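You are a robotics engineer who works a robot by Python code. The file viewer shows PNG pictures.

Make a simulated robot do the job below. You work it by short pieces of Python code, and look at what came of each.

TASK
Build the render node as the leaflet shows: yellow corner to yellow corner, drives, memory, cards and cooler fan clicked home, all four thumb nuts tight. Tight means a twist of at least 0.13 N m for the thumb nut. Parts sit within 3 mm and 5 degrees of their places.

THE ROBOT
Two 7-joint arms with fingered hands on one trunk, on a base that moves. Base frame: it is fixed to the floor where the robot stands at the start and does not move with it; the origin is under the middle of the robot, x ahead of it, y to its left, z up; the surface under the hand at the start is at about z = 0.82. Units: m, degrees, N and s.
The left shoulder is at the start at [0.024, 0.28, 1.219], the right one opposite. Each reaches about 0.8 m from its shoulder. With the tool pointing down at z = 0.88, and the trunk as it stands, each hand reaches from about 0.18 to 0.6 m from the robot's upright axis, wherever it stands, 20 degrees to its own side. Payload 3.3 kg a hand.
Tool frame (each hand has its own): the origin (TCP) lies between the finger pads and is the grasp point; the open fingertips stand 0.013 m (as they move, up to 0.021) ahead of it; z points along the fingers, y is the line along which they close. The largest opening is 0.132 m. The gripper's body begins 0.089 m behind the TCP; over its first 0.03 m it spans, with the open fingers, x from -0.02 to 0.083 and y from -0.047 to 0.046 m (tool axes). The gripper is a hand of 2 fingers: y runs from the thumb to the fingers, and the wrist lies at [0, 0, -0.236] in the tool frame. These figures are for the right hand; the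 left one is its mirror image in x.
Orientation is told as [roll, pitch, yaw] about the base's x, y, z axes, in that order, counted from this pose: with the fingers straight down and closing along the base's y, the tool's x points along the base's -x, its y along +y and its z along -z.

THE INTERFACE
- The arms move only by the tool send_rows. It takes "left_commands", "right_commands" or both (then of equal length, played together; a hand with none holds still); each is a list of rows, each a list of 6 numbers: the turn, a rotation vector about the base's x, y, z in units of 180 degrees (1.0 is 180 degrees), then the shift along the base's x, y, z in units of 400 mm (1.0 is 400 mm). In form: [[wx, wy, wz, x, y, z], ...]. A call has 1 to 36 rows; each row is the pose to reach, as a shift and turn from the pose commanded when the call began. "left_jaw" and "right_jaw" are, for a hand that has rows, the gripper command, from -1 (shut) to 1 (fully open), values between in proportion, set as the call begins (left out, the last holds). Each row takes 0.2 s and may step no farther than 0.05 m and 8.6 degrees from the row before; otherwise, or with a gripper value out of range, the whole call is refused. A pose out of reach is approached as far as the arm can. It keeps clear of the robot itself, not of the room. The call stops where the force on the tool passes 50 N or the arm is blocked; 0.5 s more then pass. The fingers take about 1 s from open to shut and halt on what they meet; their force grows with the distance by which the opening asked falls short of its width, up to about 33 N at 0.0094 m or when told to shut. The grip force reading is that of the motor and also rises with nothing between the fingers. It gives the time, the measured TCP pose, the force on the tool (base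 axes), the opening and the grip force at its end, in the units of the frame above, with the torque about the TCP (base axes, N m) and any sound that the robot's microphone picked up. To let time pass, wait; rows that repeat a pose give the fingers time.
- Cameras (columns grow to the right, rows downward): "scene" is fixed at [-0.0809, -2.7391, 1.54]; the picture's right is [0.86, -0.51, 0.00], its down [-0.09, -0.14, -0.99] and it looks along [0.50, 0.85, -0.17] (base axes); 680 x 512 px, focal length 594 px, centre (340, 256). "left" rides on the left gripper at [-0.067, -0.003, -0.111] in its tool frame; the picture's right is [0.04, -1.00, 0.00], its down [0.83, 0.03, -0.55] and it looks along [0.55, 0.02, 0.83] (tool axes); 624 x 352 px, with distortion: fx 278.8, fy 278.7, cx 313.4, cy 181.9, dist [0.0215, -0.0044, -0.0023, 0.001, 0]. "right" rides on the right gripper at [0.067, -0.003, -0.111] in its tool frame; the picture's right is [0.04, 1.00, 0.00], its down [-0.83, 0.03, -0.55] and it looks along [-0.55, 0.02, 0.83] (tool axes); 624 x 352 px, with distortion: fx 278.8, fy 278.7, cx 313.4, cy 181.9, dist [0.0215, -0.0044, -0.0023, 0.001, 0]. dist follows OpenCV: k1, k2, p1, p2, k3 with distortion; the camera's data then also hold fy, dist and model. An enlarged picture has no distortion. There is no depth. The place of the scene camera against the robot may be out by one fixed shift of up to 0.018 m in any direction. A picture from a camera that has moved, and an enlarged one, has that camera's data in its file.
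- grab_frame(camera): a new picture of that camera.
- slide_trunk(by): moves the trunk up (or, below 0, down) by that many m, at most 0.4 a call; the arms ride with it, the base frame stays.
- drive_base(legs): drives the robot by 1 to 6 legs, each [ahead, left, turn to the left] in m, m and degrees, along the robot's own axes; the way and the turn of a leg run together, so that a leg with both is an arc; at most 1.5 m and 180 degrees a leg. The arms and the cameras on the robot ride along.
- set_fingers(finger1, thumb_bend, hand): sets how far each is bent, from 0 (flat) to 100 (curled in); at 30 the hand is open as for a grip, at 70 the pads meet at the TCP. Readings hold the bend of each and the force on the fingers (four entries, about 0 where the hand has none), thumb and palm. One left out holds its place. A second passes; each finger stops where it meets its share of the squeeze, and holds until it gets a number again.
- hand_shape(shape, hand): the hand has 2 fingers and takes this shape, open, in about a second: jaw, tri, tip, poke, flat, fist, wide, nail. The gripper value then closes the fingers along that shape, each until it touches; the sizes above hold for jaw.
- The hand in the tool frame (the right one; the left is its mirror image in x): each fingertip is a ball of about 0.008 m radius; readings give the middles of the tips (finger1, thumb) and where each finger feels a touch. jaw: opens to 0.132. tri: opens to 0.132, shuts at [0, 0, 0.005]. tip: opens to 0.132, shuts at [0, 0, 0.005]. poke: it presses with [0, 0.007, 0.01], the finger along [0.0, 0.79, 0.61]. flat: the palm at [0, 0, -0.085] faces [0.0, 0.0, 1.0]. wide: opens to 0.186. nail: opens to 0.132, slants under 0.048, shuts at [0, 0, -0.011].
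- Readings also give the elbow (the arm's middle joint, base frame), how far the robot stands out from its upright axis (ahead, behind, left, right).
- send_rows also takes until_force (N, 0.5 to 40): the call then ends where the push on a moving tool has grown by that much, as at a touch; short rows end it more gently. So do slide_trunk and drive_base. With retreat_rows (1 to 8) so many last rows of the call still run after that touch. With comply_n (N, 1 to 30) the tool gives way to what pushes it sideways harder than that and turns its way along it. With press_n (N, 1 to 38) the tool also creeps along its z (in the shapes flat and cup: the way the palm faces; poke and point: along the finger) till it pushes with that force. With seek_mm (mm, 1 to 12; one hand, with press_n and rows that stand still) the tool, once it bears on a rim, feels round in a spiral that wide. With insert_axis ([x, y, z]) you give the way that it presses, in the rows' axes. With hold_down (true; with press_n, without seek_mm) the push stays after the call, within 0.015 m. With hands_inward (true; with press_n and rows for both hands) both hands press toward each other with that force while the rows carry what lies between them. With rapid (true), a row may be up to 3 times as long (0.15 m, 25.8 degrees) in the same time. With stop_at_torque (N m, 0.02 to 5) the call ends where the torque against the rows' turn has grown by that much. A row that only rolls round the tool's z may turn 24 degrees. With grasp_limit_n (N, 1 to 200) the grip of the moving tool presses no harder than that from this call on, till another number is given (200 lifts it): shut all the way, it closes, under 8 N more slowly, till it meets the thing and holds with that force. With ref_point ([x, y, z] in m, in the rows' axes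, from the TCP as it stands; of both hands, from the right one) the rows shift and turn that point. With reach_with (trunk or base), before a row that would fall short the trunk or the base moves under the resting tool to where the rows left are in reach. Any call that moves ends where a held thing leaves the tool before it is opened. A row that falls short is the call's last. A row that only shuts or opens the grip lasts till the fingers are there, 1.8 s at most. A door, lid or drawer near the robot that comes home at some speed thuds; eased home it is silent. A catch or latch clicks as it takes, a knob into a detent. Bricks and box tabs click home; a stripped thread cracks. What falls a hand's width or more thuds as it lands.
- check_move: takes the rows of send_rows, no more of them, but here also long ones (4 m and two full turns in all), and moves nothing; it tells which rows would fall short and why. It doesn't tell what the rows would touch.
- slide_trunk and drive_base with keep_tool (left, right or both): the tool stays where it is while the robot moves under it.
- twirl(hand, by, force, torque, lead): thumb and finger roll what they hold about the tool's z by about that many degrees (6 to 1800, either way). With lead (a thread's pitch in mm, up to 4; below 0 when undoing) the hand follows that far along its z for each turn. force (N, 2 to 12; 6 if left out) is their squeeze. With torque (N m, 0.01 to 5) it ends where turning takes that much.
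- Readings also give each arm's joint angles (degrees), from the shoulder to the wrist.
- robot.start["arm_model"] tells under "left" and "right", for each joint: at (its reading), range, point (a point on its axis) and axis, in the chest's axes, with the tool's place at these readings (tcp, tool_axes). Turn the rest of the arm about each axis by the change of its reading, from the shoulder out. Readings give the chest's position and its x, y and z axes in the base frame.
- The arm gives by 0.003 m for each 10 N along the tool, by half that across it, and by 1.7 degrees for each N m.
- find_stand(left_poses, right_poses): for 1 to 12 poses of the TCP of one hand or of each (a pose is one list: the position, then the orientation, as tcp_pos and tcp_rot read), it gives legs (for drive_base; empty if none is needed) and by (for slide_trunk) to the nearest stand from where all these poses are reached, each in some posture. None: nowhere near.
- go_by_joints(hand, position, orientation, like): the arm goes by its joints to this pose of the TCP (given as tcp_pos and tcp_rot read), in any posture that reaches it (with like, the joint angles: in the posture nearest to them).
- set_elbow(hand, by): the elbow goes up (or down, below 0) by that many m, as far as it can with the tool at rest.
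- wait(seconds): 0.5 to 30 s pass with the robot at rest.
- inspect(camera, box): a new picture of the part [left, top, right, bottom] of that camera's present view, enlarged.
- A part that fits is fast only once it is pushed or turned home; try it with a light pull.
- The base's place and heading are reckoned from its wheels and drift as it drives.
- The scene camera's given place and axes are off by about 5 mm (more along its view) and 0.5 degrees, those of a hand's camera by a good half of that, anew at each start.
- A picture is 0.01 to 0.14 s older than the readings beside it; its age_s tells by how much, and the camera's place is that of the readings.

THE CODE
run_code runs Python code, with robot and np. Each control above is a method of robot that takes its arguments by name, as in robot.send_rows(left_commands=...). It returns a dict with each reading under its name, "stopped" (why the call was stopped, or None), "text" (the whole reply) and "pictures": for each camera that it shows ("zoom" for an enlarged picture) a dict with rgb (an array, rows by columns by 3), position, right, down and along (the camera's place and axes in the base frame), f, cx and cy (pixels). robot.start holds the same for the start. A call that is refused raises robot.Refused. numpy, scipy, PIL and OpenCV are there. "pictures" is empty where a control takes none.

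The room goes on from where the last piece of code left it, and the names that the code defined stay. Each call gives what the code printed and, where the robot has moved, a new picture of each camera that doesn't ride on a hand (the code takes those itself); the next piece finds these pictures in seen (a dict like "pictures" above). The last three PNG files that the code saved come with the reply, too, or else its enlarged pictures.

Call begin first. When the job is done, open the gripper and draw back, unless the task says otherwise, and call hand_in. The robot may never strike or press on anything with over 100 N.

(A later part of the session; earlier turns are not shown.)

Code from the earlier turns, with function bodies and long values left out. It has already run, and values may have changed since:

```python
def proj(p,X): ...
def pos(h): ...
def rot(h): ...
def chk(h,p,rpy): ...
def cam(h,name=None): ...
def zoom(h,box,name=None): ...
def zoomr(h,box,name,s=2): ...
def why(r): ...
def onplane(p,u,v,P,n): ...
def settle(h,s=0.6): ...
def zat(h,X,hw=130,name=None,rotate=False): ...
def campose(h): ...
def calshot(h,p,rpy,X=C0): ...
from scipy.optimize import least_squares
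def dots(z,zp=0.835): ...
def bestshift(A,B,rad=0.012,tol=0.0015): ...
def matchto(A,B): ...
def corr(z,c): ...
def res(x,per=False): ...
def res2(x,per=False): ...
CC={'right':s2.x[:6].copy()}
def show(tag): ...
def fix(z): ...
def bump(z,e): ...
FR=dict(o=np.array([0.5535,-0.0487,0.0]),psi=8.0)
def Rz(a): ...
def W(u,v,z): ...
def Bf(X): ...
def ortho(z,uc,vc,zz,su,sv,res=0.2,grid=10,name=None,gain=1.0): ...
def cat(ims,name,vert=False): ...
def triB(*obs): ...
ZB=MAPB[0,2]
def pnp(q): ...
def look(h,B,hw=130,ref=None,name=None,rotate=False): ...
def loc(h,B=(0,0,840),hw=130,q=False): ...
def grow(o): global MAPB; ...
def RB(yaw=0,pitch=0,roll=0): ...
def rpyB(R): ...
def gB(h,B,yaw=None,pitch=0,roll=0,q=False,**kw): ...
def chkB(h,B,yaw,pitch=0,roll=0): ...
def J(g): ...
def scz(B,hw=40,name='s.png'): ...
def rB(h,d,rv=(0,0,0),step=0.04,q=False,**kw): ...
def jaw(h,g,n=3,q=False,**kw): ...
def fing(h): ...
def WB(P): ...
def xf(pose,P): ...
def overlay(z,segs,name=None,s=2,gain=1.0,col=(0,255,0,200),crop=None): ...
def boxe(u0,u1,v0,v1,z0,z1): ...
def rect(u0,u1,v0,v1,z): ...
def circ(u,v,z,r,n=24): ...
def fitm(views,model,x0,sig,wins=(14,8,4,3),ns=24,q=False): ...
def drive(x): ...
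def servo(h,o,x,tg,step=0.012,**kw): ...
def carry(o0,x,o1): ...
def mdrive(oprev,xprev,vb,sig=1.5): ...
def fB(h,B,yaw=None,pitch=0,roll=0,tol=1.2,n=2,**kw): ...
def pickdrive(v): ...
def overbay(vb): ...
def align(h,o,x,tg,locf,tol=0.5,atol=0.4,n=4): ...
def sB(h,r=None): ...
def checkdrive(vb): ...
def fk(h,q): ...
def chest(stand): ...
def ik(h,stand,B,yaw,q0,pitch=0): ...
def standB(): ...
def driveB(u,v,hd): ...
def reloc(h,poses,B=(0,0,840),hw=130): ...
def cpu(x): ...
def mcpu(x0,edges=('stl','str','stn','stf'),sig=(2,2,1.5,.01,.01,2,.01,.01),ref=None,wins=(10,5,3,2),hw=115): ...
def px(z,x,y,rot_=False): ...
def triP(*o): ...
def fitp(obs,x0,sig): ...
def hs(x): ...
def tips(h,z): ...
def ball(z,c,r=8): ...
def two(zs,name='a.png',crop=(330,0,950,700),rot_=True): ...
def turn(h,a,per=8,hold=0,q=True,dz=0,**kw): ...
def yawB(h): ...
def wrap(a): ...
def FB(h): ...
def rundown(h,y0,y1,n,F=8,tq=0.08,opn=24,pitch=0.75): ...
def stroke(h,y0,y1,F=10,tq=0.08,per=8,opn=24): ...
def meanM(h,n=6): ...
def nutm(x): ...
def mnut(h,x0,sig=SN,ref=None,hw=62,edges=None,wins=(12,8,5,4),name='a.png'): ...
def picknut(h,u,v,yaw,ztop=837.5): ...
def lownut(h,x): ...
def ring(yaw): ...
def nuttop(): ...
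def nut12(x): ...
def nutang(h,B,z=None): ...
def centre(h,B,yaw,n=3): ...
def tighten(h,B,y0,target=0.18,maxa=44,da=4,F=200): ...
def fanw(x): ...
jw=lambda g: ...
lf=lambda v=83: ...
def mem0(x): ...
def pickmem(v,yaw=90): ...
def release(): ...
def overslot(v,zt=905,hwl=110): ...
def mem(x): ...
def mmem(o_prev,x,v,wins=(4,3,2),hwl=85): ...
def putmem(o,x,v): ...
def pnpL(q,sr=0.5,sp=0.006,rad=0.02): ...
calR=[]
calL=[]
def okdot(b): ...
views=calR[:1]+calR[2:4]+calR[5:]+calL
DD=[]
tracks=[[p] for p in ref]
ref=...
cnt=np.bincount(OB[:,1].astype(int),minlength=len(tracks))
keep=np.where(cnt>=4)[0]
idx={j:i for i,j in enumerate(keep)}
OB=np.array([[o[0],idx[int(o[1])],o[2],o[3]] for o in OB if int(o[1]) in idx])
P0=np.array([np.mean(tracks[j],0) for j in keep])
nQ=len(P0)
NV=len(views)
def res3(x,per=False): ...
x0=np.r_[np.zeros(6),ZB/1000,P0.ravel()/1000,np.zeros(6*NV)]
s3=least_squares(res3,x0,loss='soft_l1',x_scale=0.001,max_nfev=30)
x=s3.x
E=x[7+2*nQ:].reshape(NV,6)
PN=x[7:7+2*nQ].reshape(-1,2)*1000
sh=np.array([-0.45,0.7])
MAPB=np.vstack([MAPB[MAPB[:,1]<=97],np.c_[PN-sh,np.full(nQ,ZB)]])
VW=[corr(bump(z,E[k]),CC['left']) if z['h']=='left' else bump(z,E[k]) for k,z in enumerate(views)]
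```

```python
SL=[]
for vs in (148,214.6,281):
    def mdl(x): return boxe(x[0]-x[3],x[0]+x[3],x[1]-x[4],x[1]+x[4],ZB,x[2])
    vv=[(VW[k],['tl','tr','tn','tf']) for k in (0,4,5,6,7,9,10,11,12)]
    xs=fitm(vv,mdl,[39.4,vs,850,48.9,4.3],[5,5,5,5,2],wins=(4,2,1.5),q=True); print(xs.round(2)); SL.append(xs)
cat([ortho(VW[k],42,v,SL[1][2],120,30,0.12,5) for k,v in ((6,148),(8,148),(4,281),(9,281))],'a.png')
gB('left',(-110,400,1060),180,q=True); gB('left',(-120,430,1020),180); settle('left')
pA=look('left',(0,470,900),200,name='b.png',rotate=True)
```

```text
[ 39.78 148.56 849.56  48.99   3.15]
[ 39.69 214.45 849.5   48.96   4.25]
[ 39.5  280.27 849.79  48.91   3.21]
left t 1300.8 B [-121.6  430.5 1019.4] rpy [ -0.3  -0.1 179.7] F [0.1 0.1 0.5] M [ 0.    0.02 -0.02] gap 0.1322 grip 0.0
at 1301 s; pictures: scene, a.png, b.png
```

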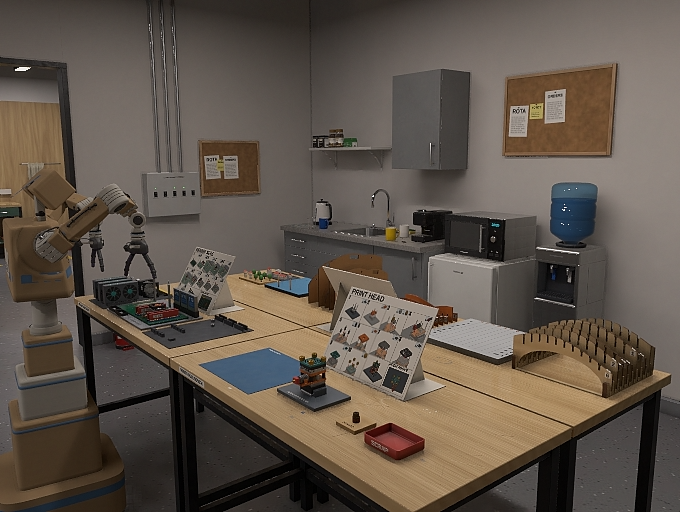

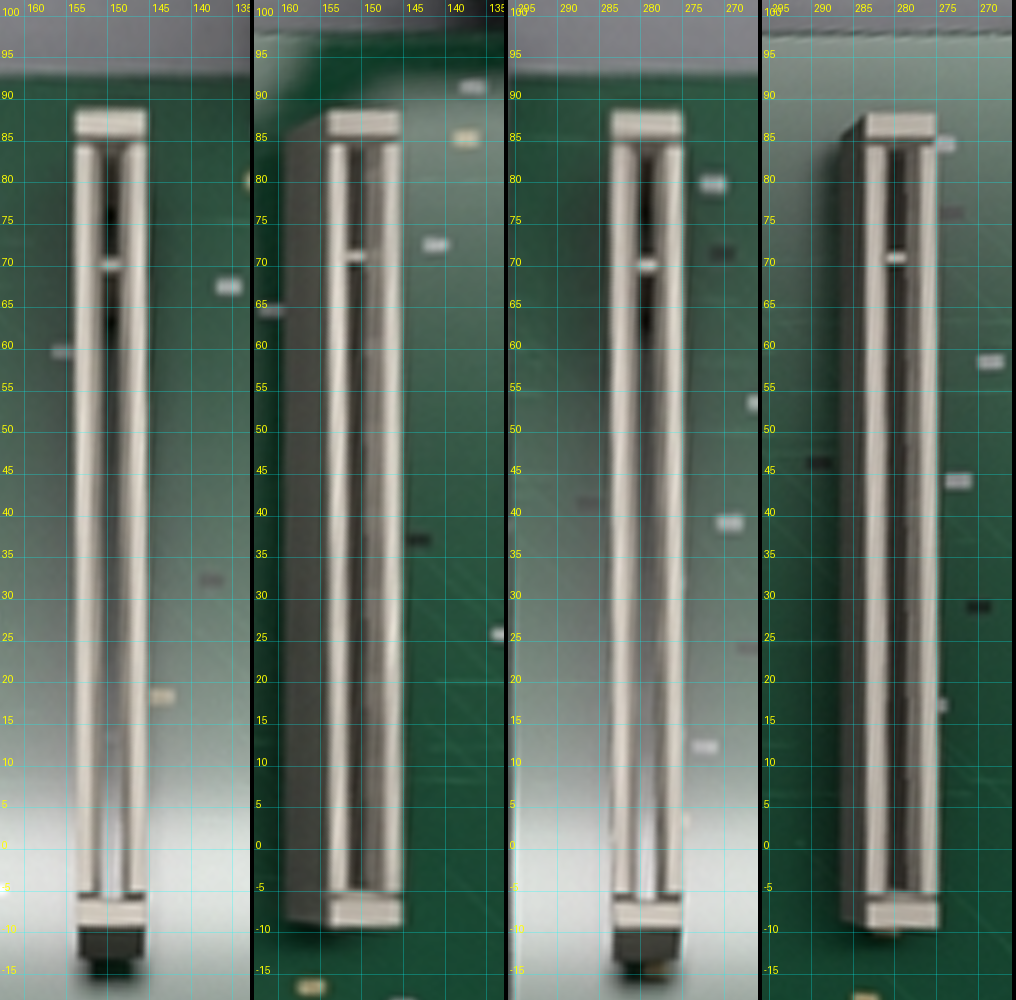

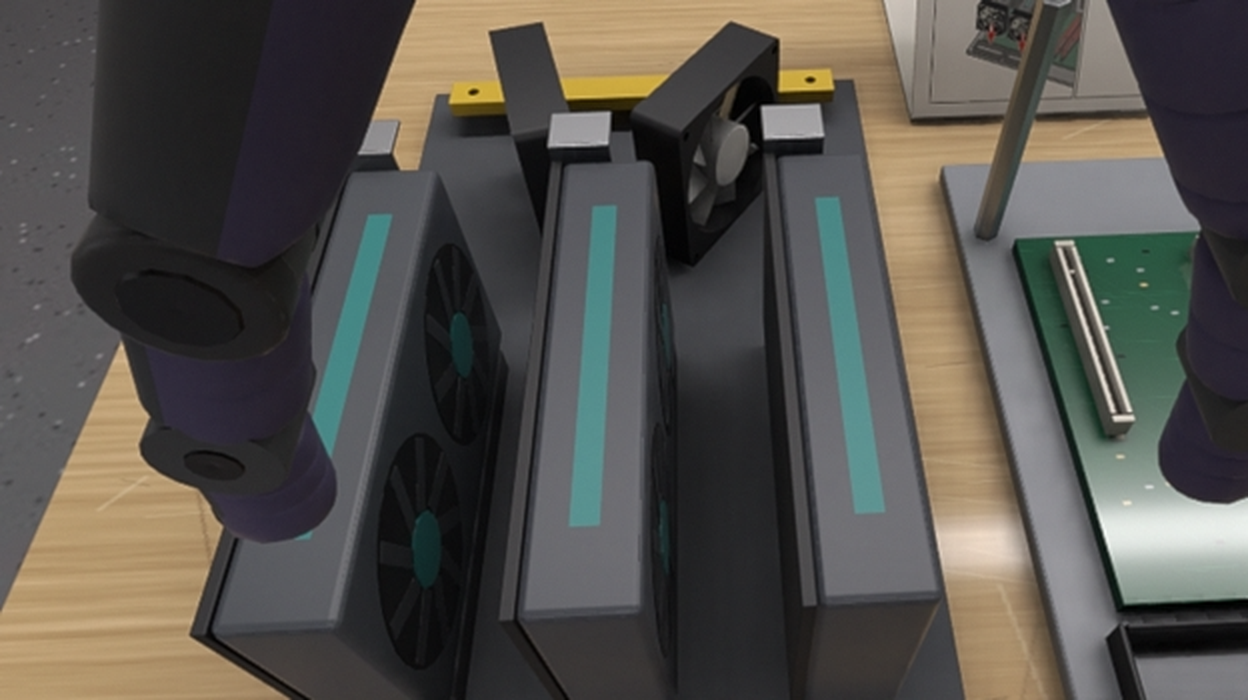

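```python
SLV=[149.6,214.5,279.5]; SLU=39.7
CV=[pA]
for P,yaw,pitch,T,nm in [((-40,470,1040),180,0,(0,470,930),'a.png'),((0,300,1020),250,0,(0,420,900),'b.png'),((-20,560,1030),100,0,(0,470,900),'c.png')]:
    r=gB('left',P,yaw,pitch); settle('left')
    CV.append(look('left',T,230,name=nm,rotate=True))
```

```text
left t 1302.5 B [ -37.   471.6 1042. ] rpy [ -0.3  -0.6 179.7] F [-0.   0.4 -0.4] M [-0.02  0.01  0.02] gap 0.1322 grip 0.0 
left t 1306.1 B [  -1.8  301.4 1021.4] rpy [   0.4    0.2 -109.8] F [-0.7 -0.   0.2] M [-0.02  0.01  0.  ] gap 0.1322 grip 0.0 
left t 1312.1 B [ -19.   557.4 1028.2] rpy [ -0.4   0.  100.2] F [-0.3 -0.3 -0.1] M [-0.01  0.02  0.  ] gap 0.1322 grip 0.1
at 1313 s; pictures: scene, a.png, b.png, c.png
```

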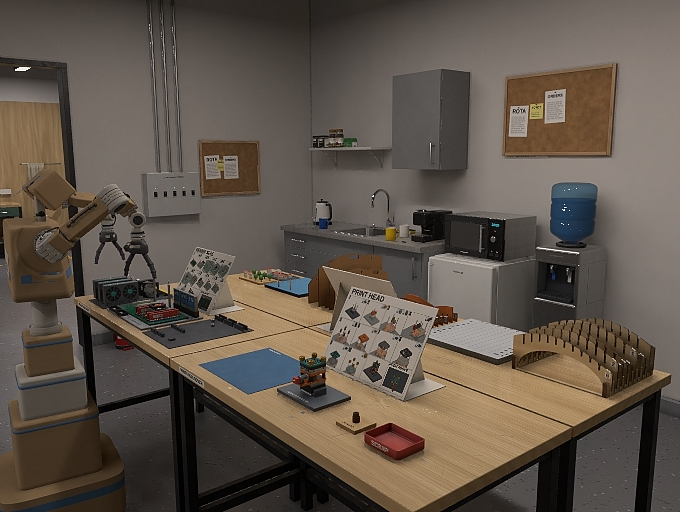

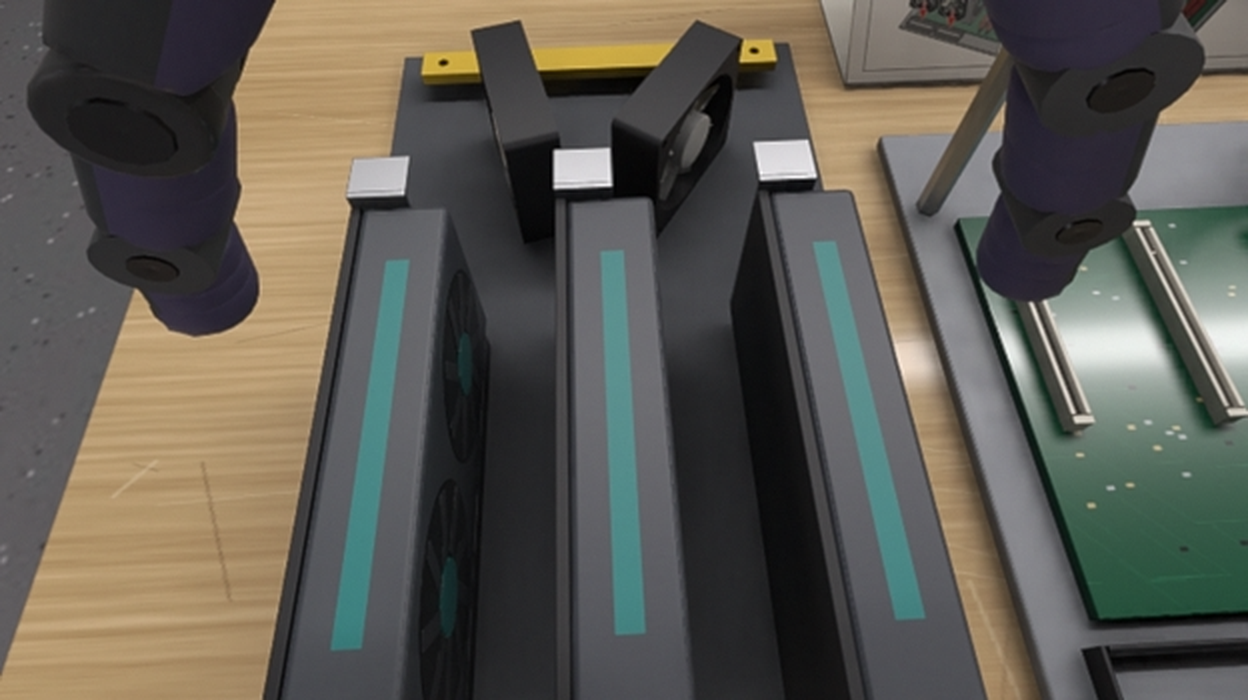

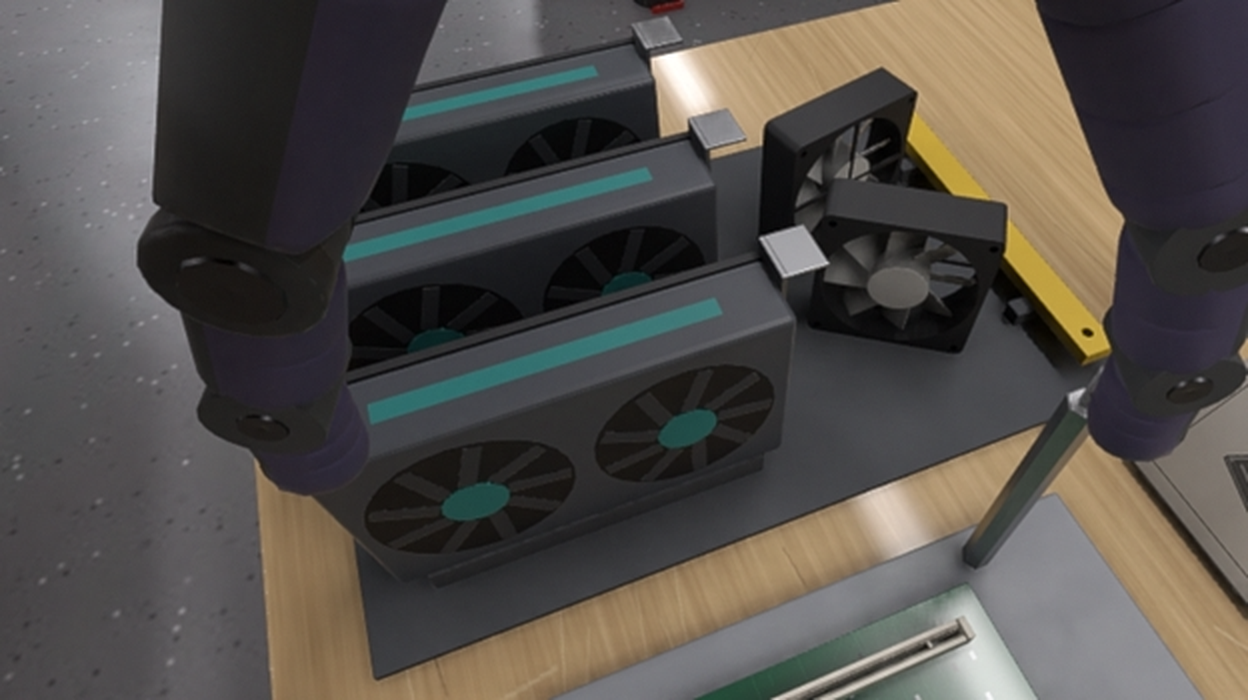

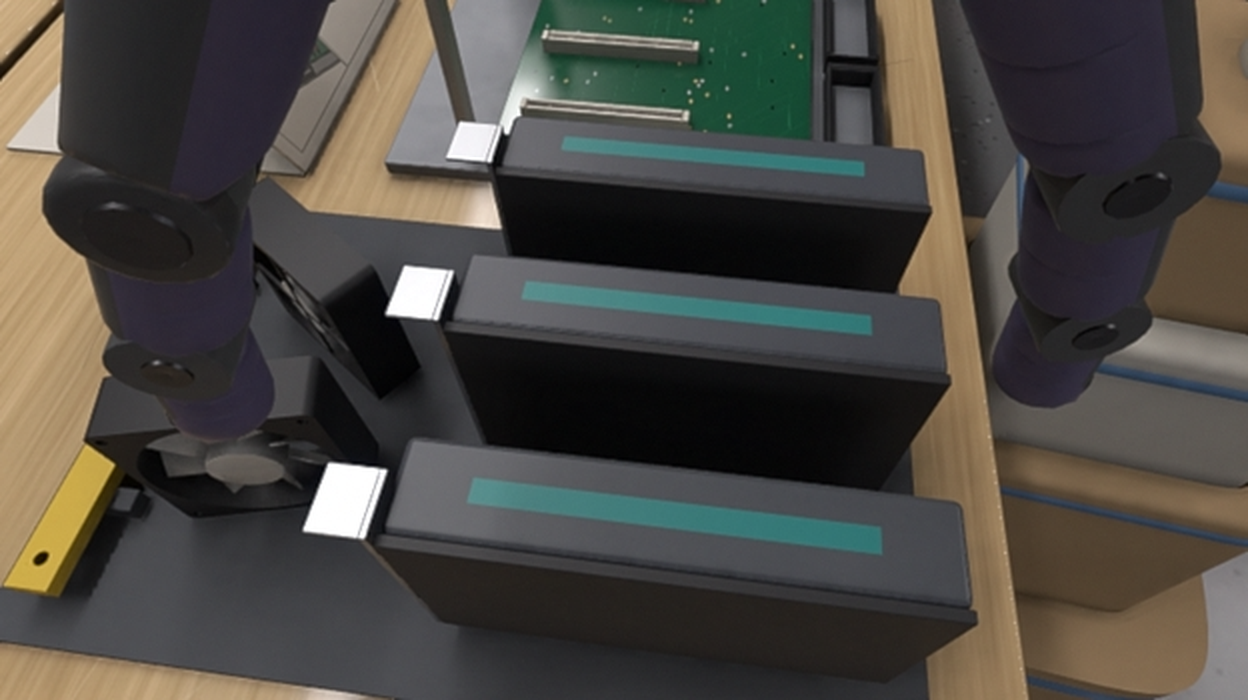

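```python
def T4(*a): return triP(*[px(CV[k],x,y,True) for k,x,y in a])
print('stripe FL',T4((0,815,198),(1,813,242),(2,716,298),(3,561,150)))
print('stripe FR',T4((0,839,197),(1,835,241),(2,722,314),(3,565,137)))
print('stripe NL',T4((0,856,514),(1,895,620),(2,367,405),(3,864,176)))
print('stripe NR',T4((0,885,512),(1,925,618),(2,370,423),(3,864,162)))
print('tab FL',T4((0,762,106),(1,753,142),(2,803,224),(3,446,160)))
print('tab FR',T4((0,821,104),(1,808,139),(2,828,265),(3,459,121)))
print('tab NL',T4((0,764,139),(1,759,181),(2,759,236),(3,490,163)))
print('tab NR',T4((0,824,138),(1,817,178),(2,785,278),(3,502,124)))
print('shroud FR',T4((0,860,155),(1,853,191),(2,795,318),(3,515,117)))
print('shroud NR',T4((0,940,594),(3,923,152)))
print('plate NL',T4((0,802,606),(3,931,210)))
print('card2 stripe FL',T4((0,592,206),(1,600,251),(3,522,300)),'NR',T4((0,599,525),(1,646,634),(3,872,315)))
print('card3 stripe FL',T4((0,367,215),(1,385,260),(3,467,502)),'NR',T4((1,361,649),(3,882,527)))
```

```text
stripe FL (array([ 34.35, 400.94, 928.64]), [0.43, 0.48, 0.61, 1.33])
stripe FR (array([ 33.96, 393.15, 928.88]), [0.55, 0.7, 0.25, 1.29])
stripe NL (array([-85.87, 400.97, 928.81]), [0.33, 0.42, 0.48, 1.01])
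stripe NR (array([-85.87, 393.29, 929.21]), [0.31, 0.45, 0.53, 1.19])
tab FL (array([ 76.06, 417.27, 934.47]), [0.81, 0.71, 0.22, 1.68])
tab FR (array([ 76.18, 395.86, 934.54]), [0.61, 0.94, 0.55, 0.96])
tab NL (array([ 58.17, 417.49, 934.57]), [0.6, 0.2, 0.42, 1.12])
tab NR (array([ 58.56, 395.89, 934.29]), [0.29, 0.35, 0.58, 0.87])
shroud FR (array([ 56.91, 382.49, 927.62]), [0.62, 0.95, 0.49, 0.95])
shroud NR (array([-109.92,  383.32,  928.98]), [1.22, 1.22])
plate NL (array([-110.78,  417.06,  930.04]), [0.03, 0.03])
card2 stripe FL (array([ 33.34, 476.63, 929.7 ]), [0.52, 0.82, 1.28]) NR (array([-86.39, 468.23, 930.14]), [0.35, 0.57, 0.89])
card3 stripe FL (array([ 33.1 , 551.33, 930.19]), [0.35, 0.82, 0.83]) NR (array([-86.48, 543.28, 930.38]), [0.69, 0.69])
at 1313 s; pictures: none, as the robot has not moved
```

```python
gB('left',(-24,400,1060),180,q=True); gB('left',(-24,400,1060),233); jaw('left',44,5); fing('left')
zs=scz((-24,400,1110),22,'s.png')
t=Bf(pos('left')); Rl=Rz(FR['psi']).T@rot('left')
segs=[]
for y in (-50,-40,-30,-22,22,30,40,50): segs.append([t+Rl@[0,y,20],t+Rl@[0,y,-100]])
for zz in (5,-15,-35,-55,-75): segs.append([t+Rl@[0,-55,zz],t+Rl@[0,55,zz]])
overlay(zs,segs,'a.png',gain=1.8,col=(0,255,0,110))
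```

```text
left t 1317.5 B [ -27.5  400.4 1057.2] rpy [  -0.3    0.2 -126.6] F [-0.3  0.   0. ] M [-0.03  0.01  0.03] gap 0.1322 grip 0.0 
left t 1320.3 B [ -27.3  400.6 1057.1] rpy [  -0.2    0.2 -126.8] F [ 0.3 -0.9  0. ] M [ 0.01 -0.01 -0.02] gap 0.0439 grip 0.0 
{'left_finger_gap': 0.0439, 'left_bend': [57.0, 57.0], 'left_finger forces': [0.0, 0.1, 0.0, 0.0, 0.0, 0.1], 'left_fingertips': [[-0.0004, 0.03, 0.0053], [0.0004, -0.0316, 0.0051]]}
at 1320 s; pictures: scene, s.png, a.png
```

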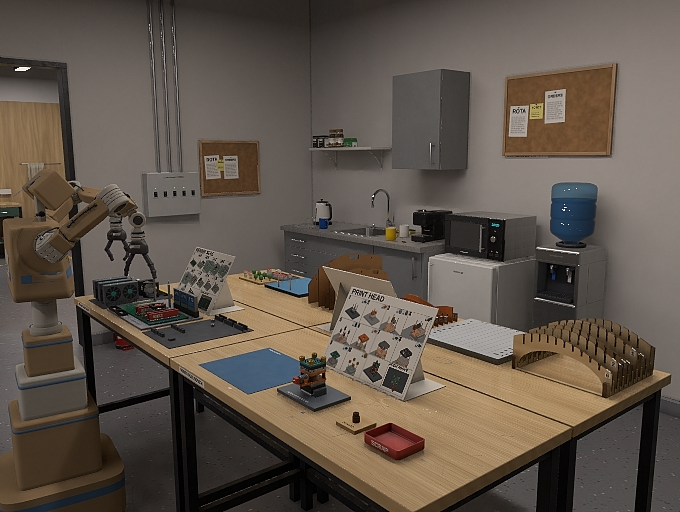

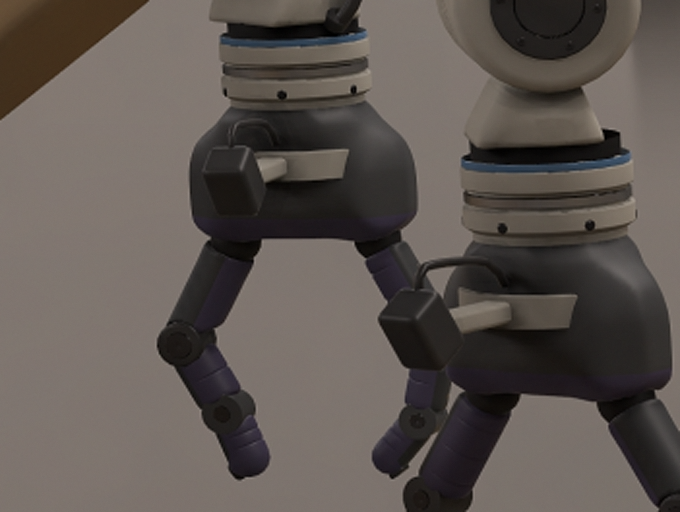

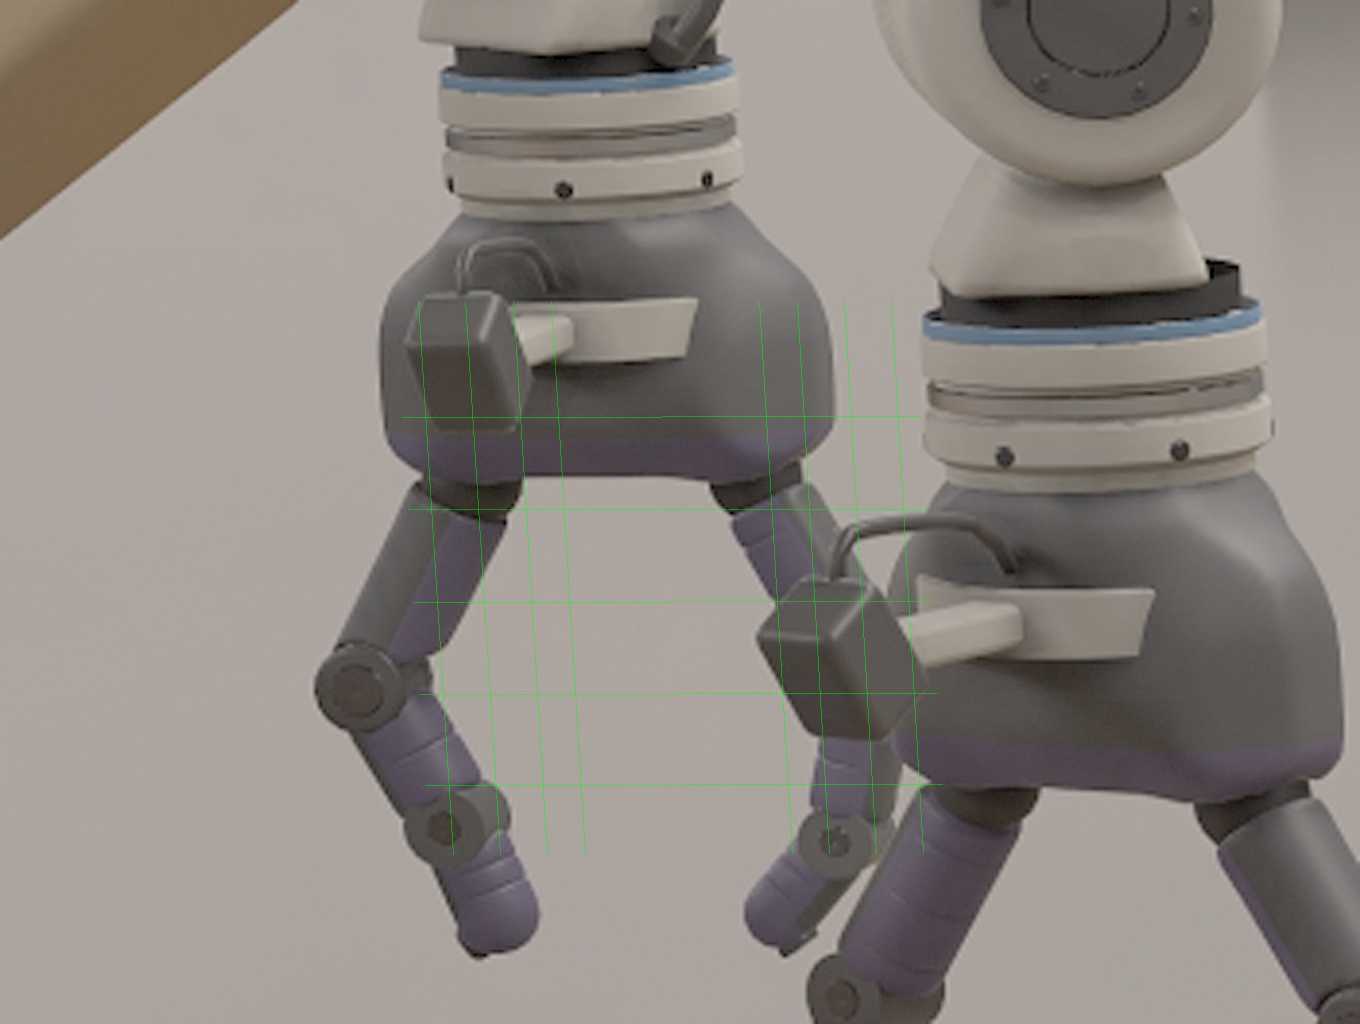

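```python
fB('left',(-25,399.8,965),180); settle('left')
def cardm(x):
    """x: centre of shroud-top stripe (u,v,z), rotvec deg"""
    e={'sl':[(-60,3.9,0),(60,3.9,0)],'sr':[(-60,-3.9,0),(60,-3.9,0)],'sf':[(60,-3.9,0),(60,3.9,0)],'sn':[(-60,-3.9,0),(-60,3.9,0)],
       'tf':[(102,-1.2,5.3),(102,20.3,5.3)],'tl':[(84.3,20.3,5.3),(102,20.3,5.3)],'tr':[(84.3,-1.2,5.3),(102,-1.2,5.3)],'tn':[(84.3,-1.2,5.3),(84.3,20.3,5.3)]}
    return {k:xf(x,v) for k,v in e.items()}
z1=look('left',(10,400,929),200)
x1=fitm([(z1,['sl','sr','sf','sn','tf','tl','tr']),(CV[0],['sl','sr','sf','sn']),(CV[1],['sl','sr','sf','sn']),(CV[2],['sl','sr','sf','sn'])],cardm,[-26,397,929.3,0,0,0],[5,5,5,.3,.3,2],wins=(5,3,2))
overlay(z1,list(cardm(x1).values()),'a.png')
```

```text
left t 1324.0 B [-25.7 400.5 965.5] rpy [ -0.1   0.4 179.5] F [-0.1  1.3 -1.1] M [ 0.02 -0.    0.  ] gap 0.0439 grip 0.1 
fit [-25.42 396.98 929.01   1.43  -0.28  -0.03] sl:20/0.0 sr:20/-0.5 sf:24/0.2 tf:24/-0.5 tl:24/-0.5 tr:24/0.5 sl:24/0.5 sr:24/0.0 sf:24/-0.0 sn:24/-0.3 sl:24/0.3 sr:24/0.0 sf:24/-0.3 sn:24/-0.0 sl:24/0.0 sr:24/-0.3 sf:24/0.2 sn:24/0.2
at 1325 s; pictures: scene, a.png
```

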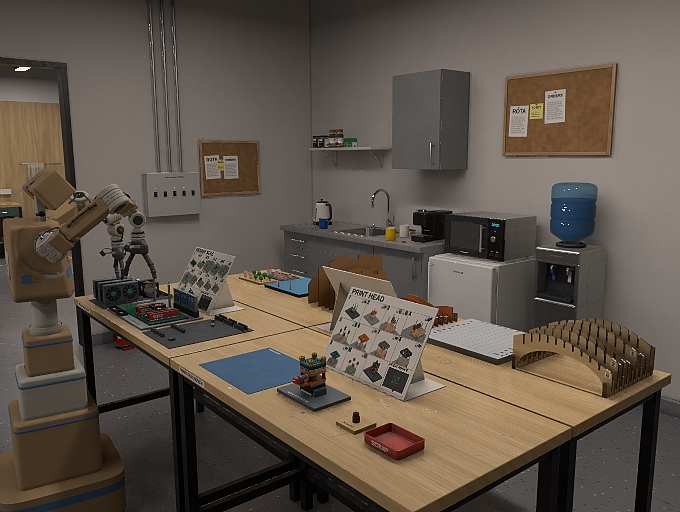

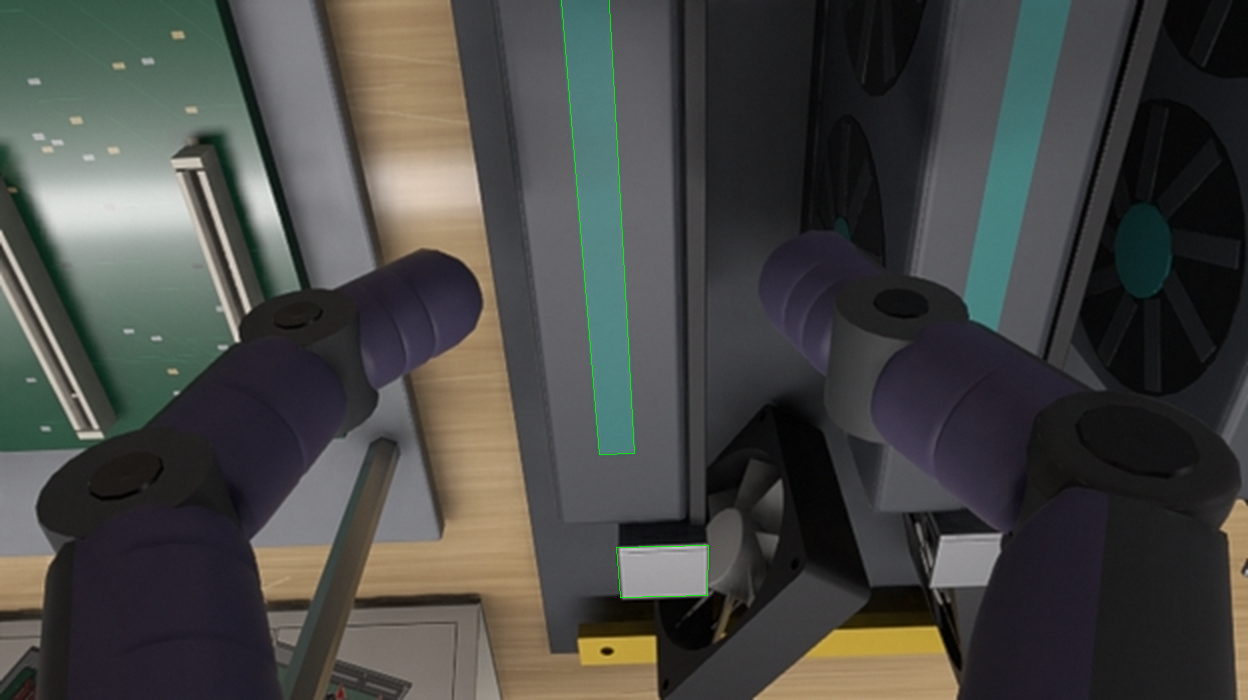

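```python
ortho(z1,0,400,929.1,60,50,0.06,5,'b.png',gain=1.5)
r=gB('left',(-25,399.6,921),180,step=0.01,until_force=4); settle('left')
if not r['stopped']:
    fB('left',(-25,399.6,920),180,tol=0.8); settle('left')
z2=look('left',(0,400,929),200,name='a.png')
```

```text
left t 1326.8 B [-24.4 401.1 920.2] rpy [   0.3   -0.3 -179.9] F [-0.   0.5 -0.1] M [-0.01  0.    0.  ] gap 0.0439 grip 0.1 
left t 1329.0 B [-26.1 399.6 918.7] rpy [   0.1   -0.1 -179.9] F [-0.6  0.7  0.1] M [ 0.01 -0.    0.03] gap 0.0439 grip 0.1
at 1330 s; pictures: scene, b.png, a.png
```

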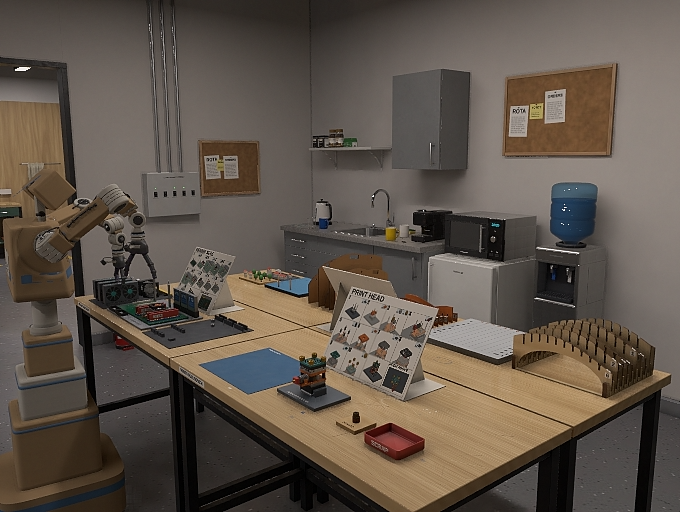

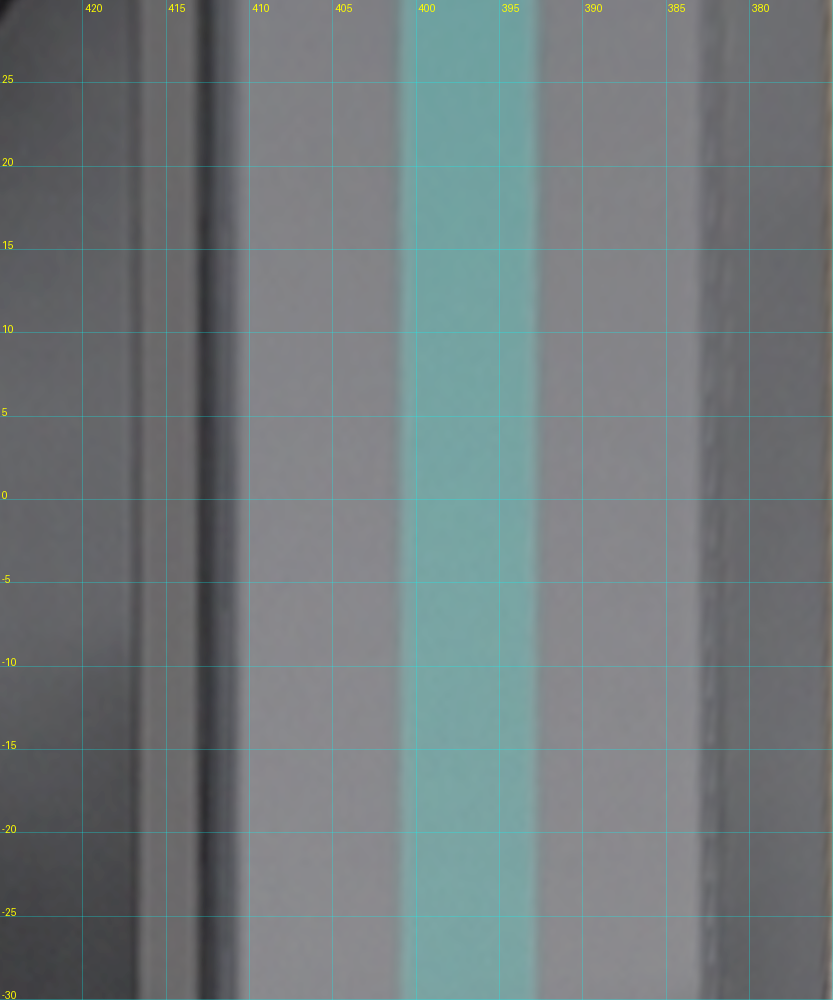

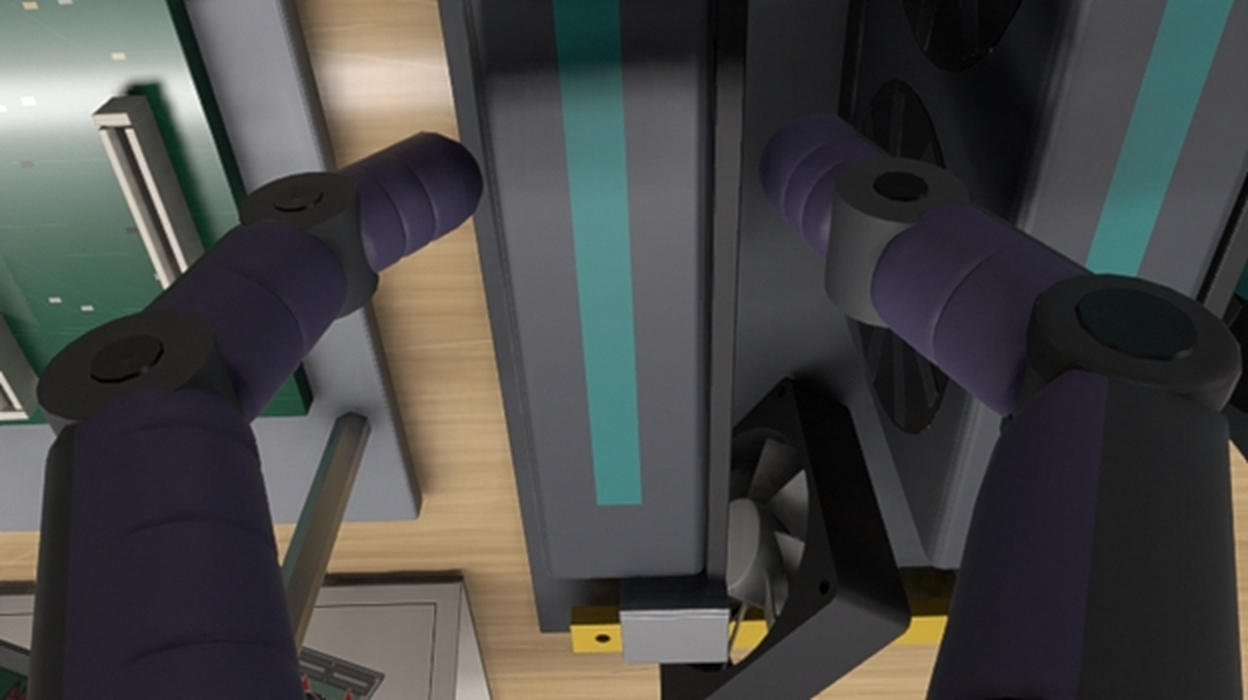

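```python
rB('left',(0.5,-1.2,0.3)); jaw('left',0,5,grasp_limit_n=25); fing('left'); settle('left')
def cfit(h,x0,ed=('sl','sr','sf','tf','tl','tr','tn'),ref=None,name='a.png',sig=(3,3,3,2,2,2),wins=(10,5,3,2)):
    z=look(h,xf(x0,(45,5,0))[0],150,ref=ref); x=fitm([(z,list(ed))],cardm,x0,sig,wins=wins)
    if name: overlay(z,list(cardm(x).values()),name)
    return z,x
zc,xc=cfit('left',[-25.6,397,929.1,0,0,0]); print('rel',(xc[:3]-Bf(zc['tcp'])).round(2))
r=rB('left',(0,0,25),step=0.004,until_force=15); r=settle('left',1.0); print(r['left_mean force'],r['left_moment']); fing('left')
zc2=look('left',(0,400,950),150); zc2,xc2=cfit('left',carry(zc,xc,zc2),name='b.png'); print('carried',carry(zc,xc,zc2).round(2))
```

```text
left t 1330.0 B [-24.8 399.3 919.2] rpy [   0.1   -0.1 -179.9] F [ 0.8  0.4 -0.4] M [-0.   -0.01  0.  ] gap 0.0439 grip 0.0 
left t 1332.0 B [-25.9 399.2 919. ] rpy [   0.1   -0.1 -179.9] F [-0.   1.2  0. ] M [ 0.02 -0.   -0.04] gap 0.0309 grip 25.0 
{'left_finger_gap': 0.0309, 'left_bend': [61.0, 61.0], 'left_finger forces': [22.4, 0.0, 0.0, 0.1, 23.2, 0.0], 'left_fingertips': [[0.0, 0.0231, 0.0056], [-0.0003, -0.0233, 0.0049]], 'left_touch': [[0.0005, 0.0196, 0.005], [0.0006, -0.017, 0.004]]}
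fit [-23.51 395.89 925.61   0.67  -1.47   0.26] sl:14/0.6 sr:14/-0.7 sf:24/0.0 tf:24/-0.1 tl:24/-0.5 tr:24/0.1 tn:24/0.0
rel [ 2.41 -2.87  6.79]
left t 1334.4 B [-26.4 398.  944.4] rpy [   0.1    0.  -179.9] F [-0.4 -0.6 -5.2] M [-0.04  0.03 -0.03] gap 0.0309 grip 24.9 
[0.11, -0.16, -4.09] [-0.01, -0.01, -0.02]
{'left_finger_gap': 0.0309, 'left_bend': [61.0, 61.0], 'left_finger forces': [22.4, 0.1, 0.0, 0.0, 22.4, 0.0], 'left_fingertips': [[0.0, 0.0231, 0.0056], [0.0006, -0.0228, 0.0033]], 'left_touch': [[0.0, 0.019, 0.0051], [-0.0004, -0.0175, 0.0047]]}
fit [-23.93 394.84 950.41   0.32  -1.7    0.17] sl:14/0.6 sr:14/-0.7 sf:24/0.0 tf:24/-0.1 tl:24/-0.3 tr:24/0.3 tn:24/0.0
carried [-24.34 394.85 951.07   0.67  -1.43   0.26]
at 1335 s; pictures: scene, a.png, b.png
```

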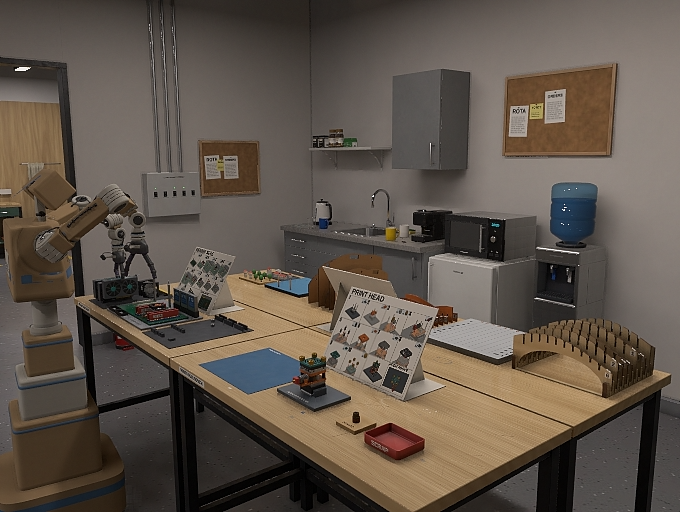

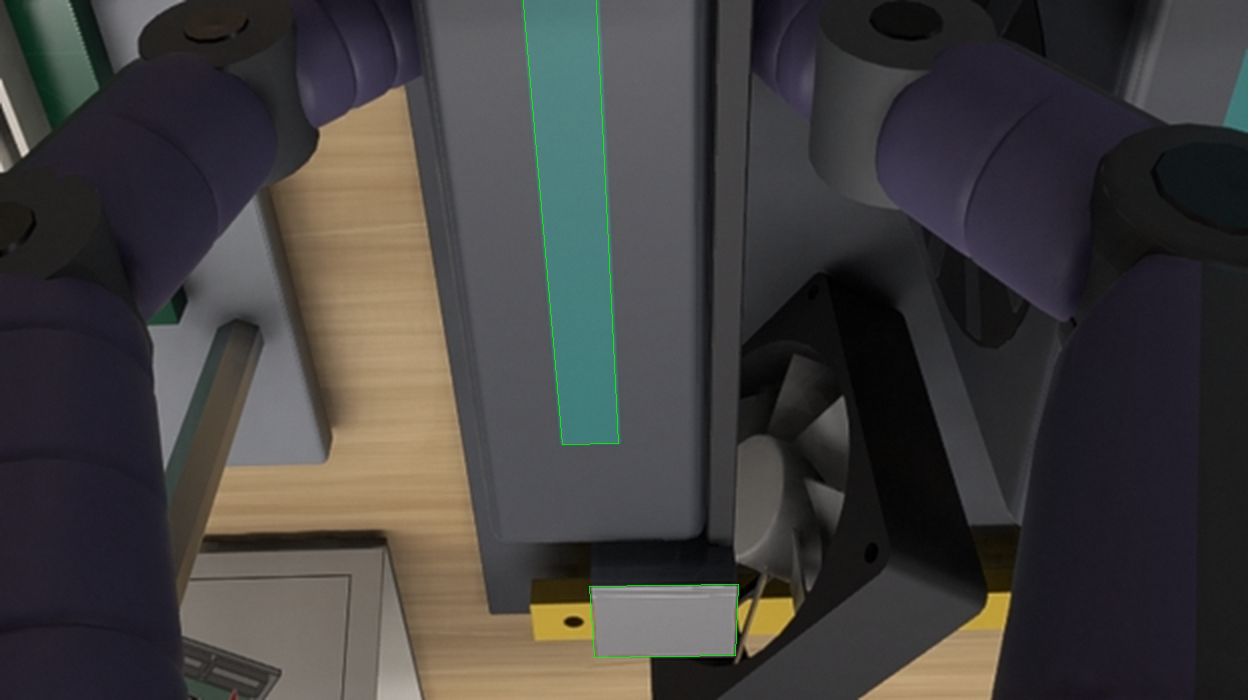

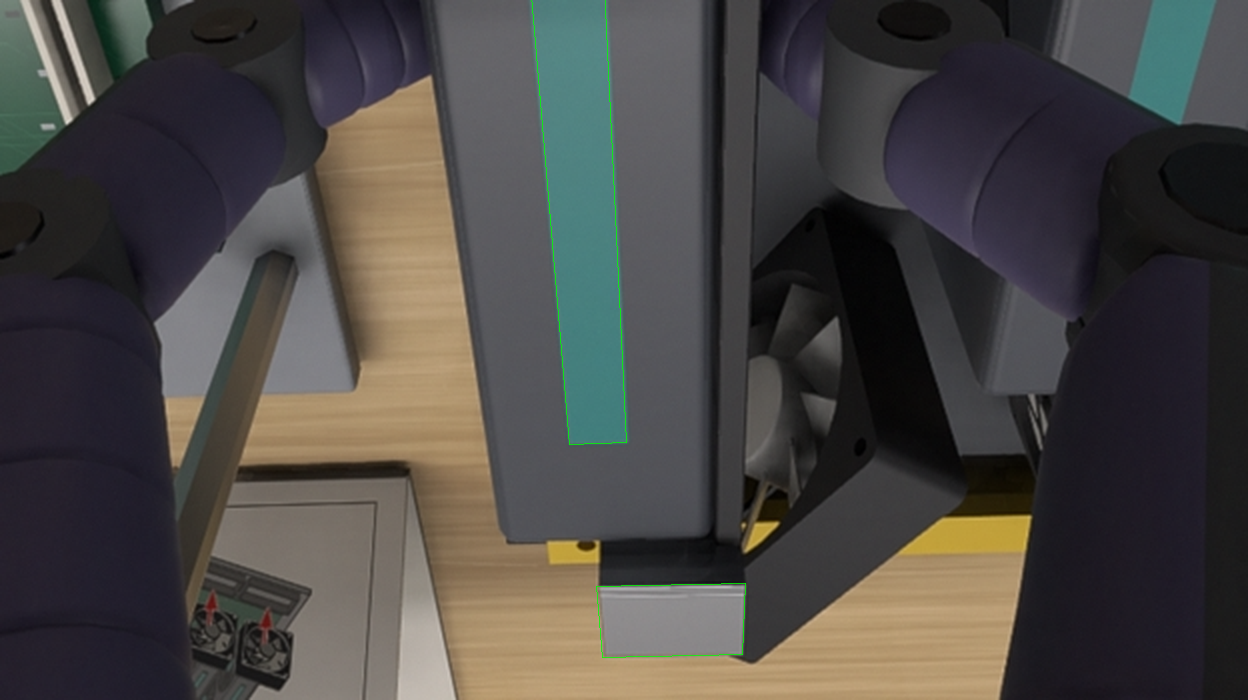

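```python
gB('left',(-26,398,1040),180,step=0.015,q=True); gB('left',(-26,215,1090),180,step=0.02)
gB('right',(-40,-10,1000),75,-20,q=True); gB('right',(-35,10,965),80,-38); settle('right')
zl=look('left',(0,215,1100),150); xl=carry(zc2,xc2,zl); print(xl.round(1))
zr=look('right',(-15,215,1040),170,name='a.png',rotate=True)
```

```text
left t 1339.7 B [ -25.1  214.  1090.3] rpy [ -0.4  -0.2 179.6] F [-1.1 -0.  -4.6] M [-0.02  0.03  0.01] gap 0.0308 grip 25.1 
right t 1343.3 B [-33.5  11.1 967.9] rpy [  0.4 -38.1  79.6] F [0.2 0.1 0.5] M [-0.01  0.01 -0.01] gap 0.1321 grip 0.1 
[ -22.4  210.2 1096.     0.6   -1.6   -0.4]
at 1344 s; pictures: scene, a.png
```

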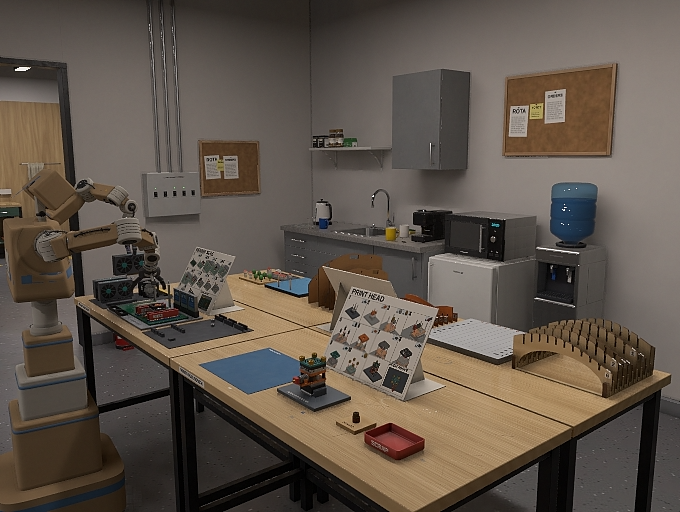

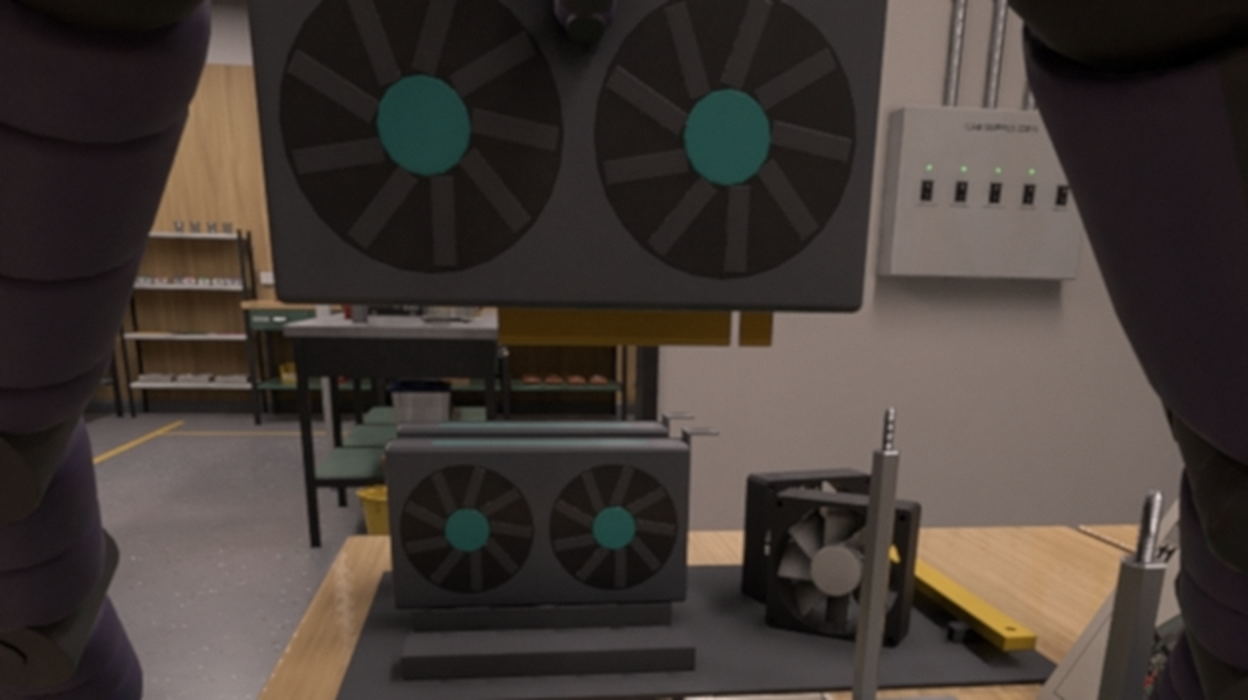

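```python
G=[]
def pair(name,hw=150,T=None):
    zl=look('left',Bf(pos('left'))+Rz(yawB('left')-180)@np.array([45,5,8.]),150); x=carry(zc2,xc2,zl)
    zr=look('right',xf(x,(10,0,-50))[0] if T is None else xf(x,T)[0],hw,name=name,rotate=True); G.append((zl,zr)); return x
gB('left',(-26,215,1075),180,step=0.015); settle('left'); pair('a.png',125)
gB('left',(-26,215,1105),255,step=0.015,astep=5); settle('left'); pair('b.png',90,T=(0,0,-85))
gB('left',(-26,215,1105),290,step=0.015,astep=5); settle('left'); pair('c.png',110,T=(0,0,-75))
```

```text
left t 1344.8 B [ -24.9  214.2 1075. ] rpy [   0.1    0.2 -179.8] F [ 0.1 -0.4 -4.6] M [-0.01  0.01  0.02] gap 0.0308 grip 24.8 
left t 1349.4 B [ -26.8  216.3 1106.6] rpy [   0.     0.  -105.4] F [-0.9  0.2 -4.6] M [-0.02  0.01  0.01] gap 0.0308 grip 25.1 
left t 1351.6 B [ -23.2  215.5 1104. ] rpy [ -0.3   0.5 -84.4] F [-0.6 -0.4 -3.7] M [ 0.    0.01 -0.01] gap 0.0308 grip 25.0 ['left hand out of reach, approached as far as the arm can: row 6 (row 6: joint 5, 7 at its end (1 is at the shoulder); short by 0.001 m and 6.0 degrees)']
at 1352 s; pictures: scene, a.png, b.png, c.png
```

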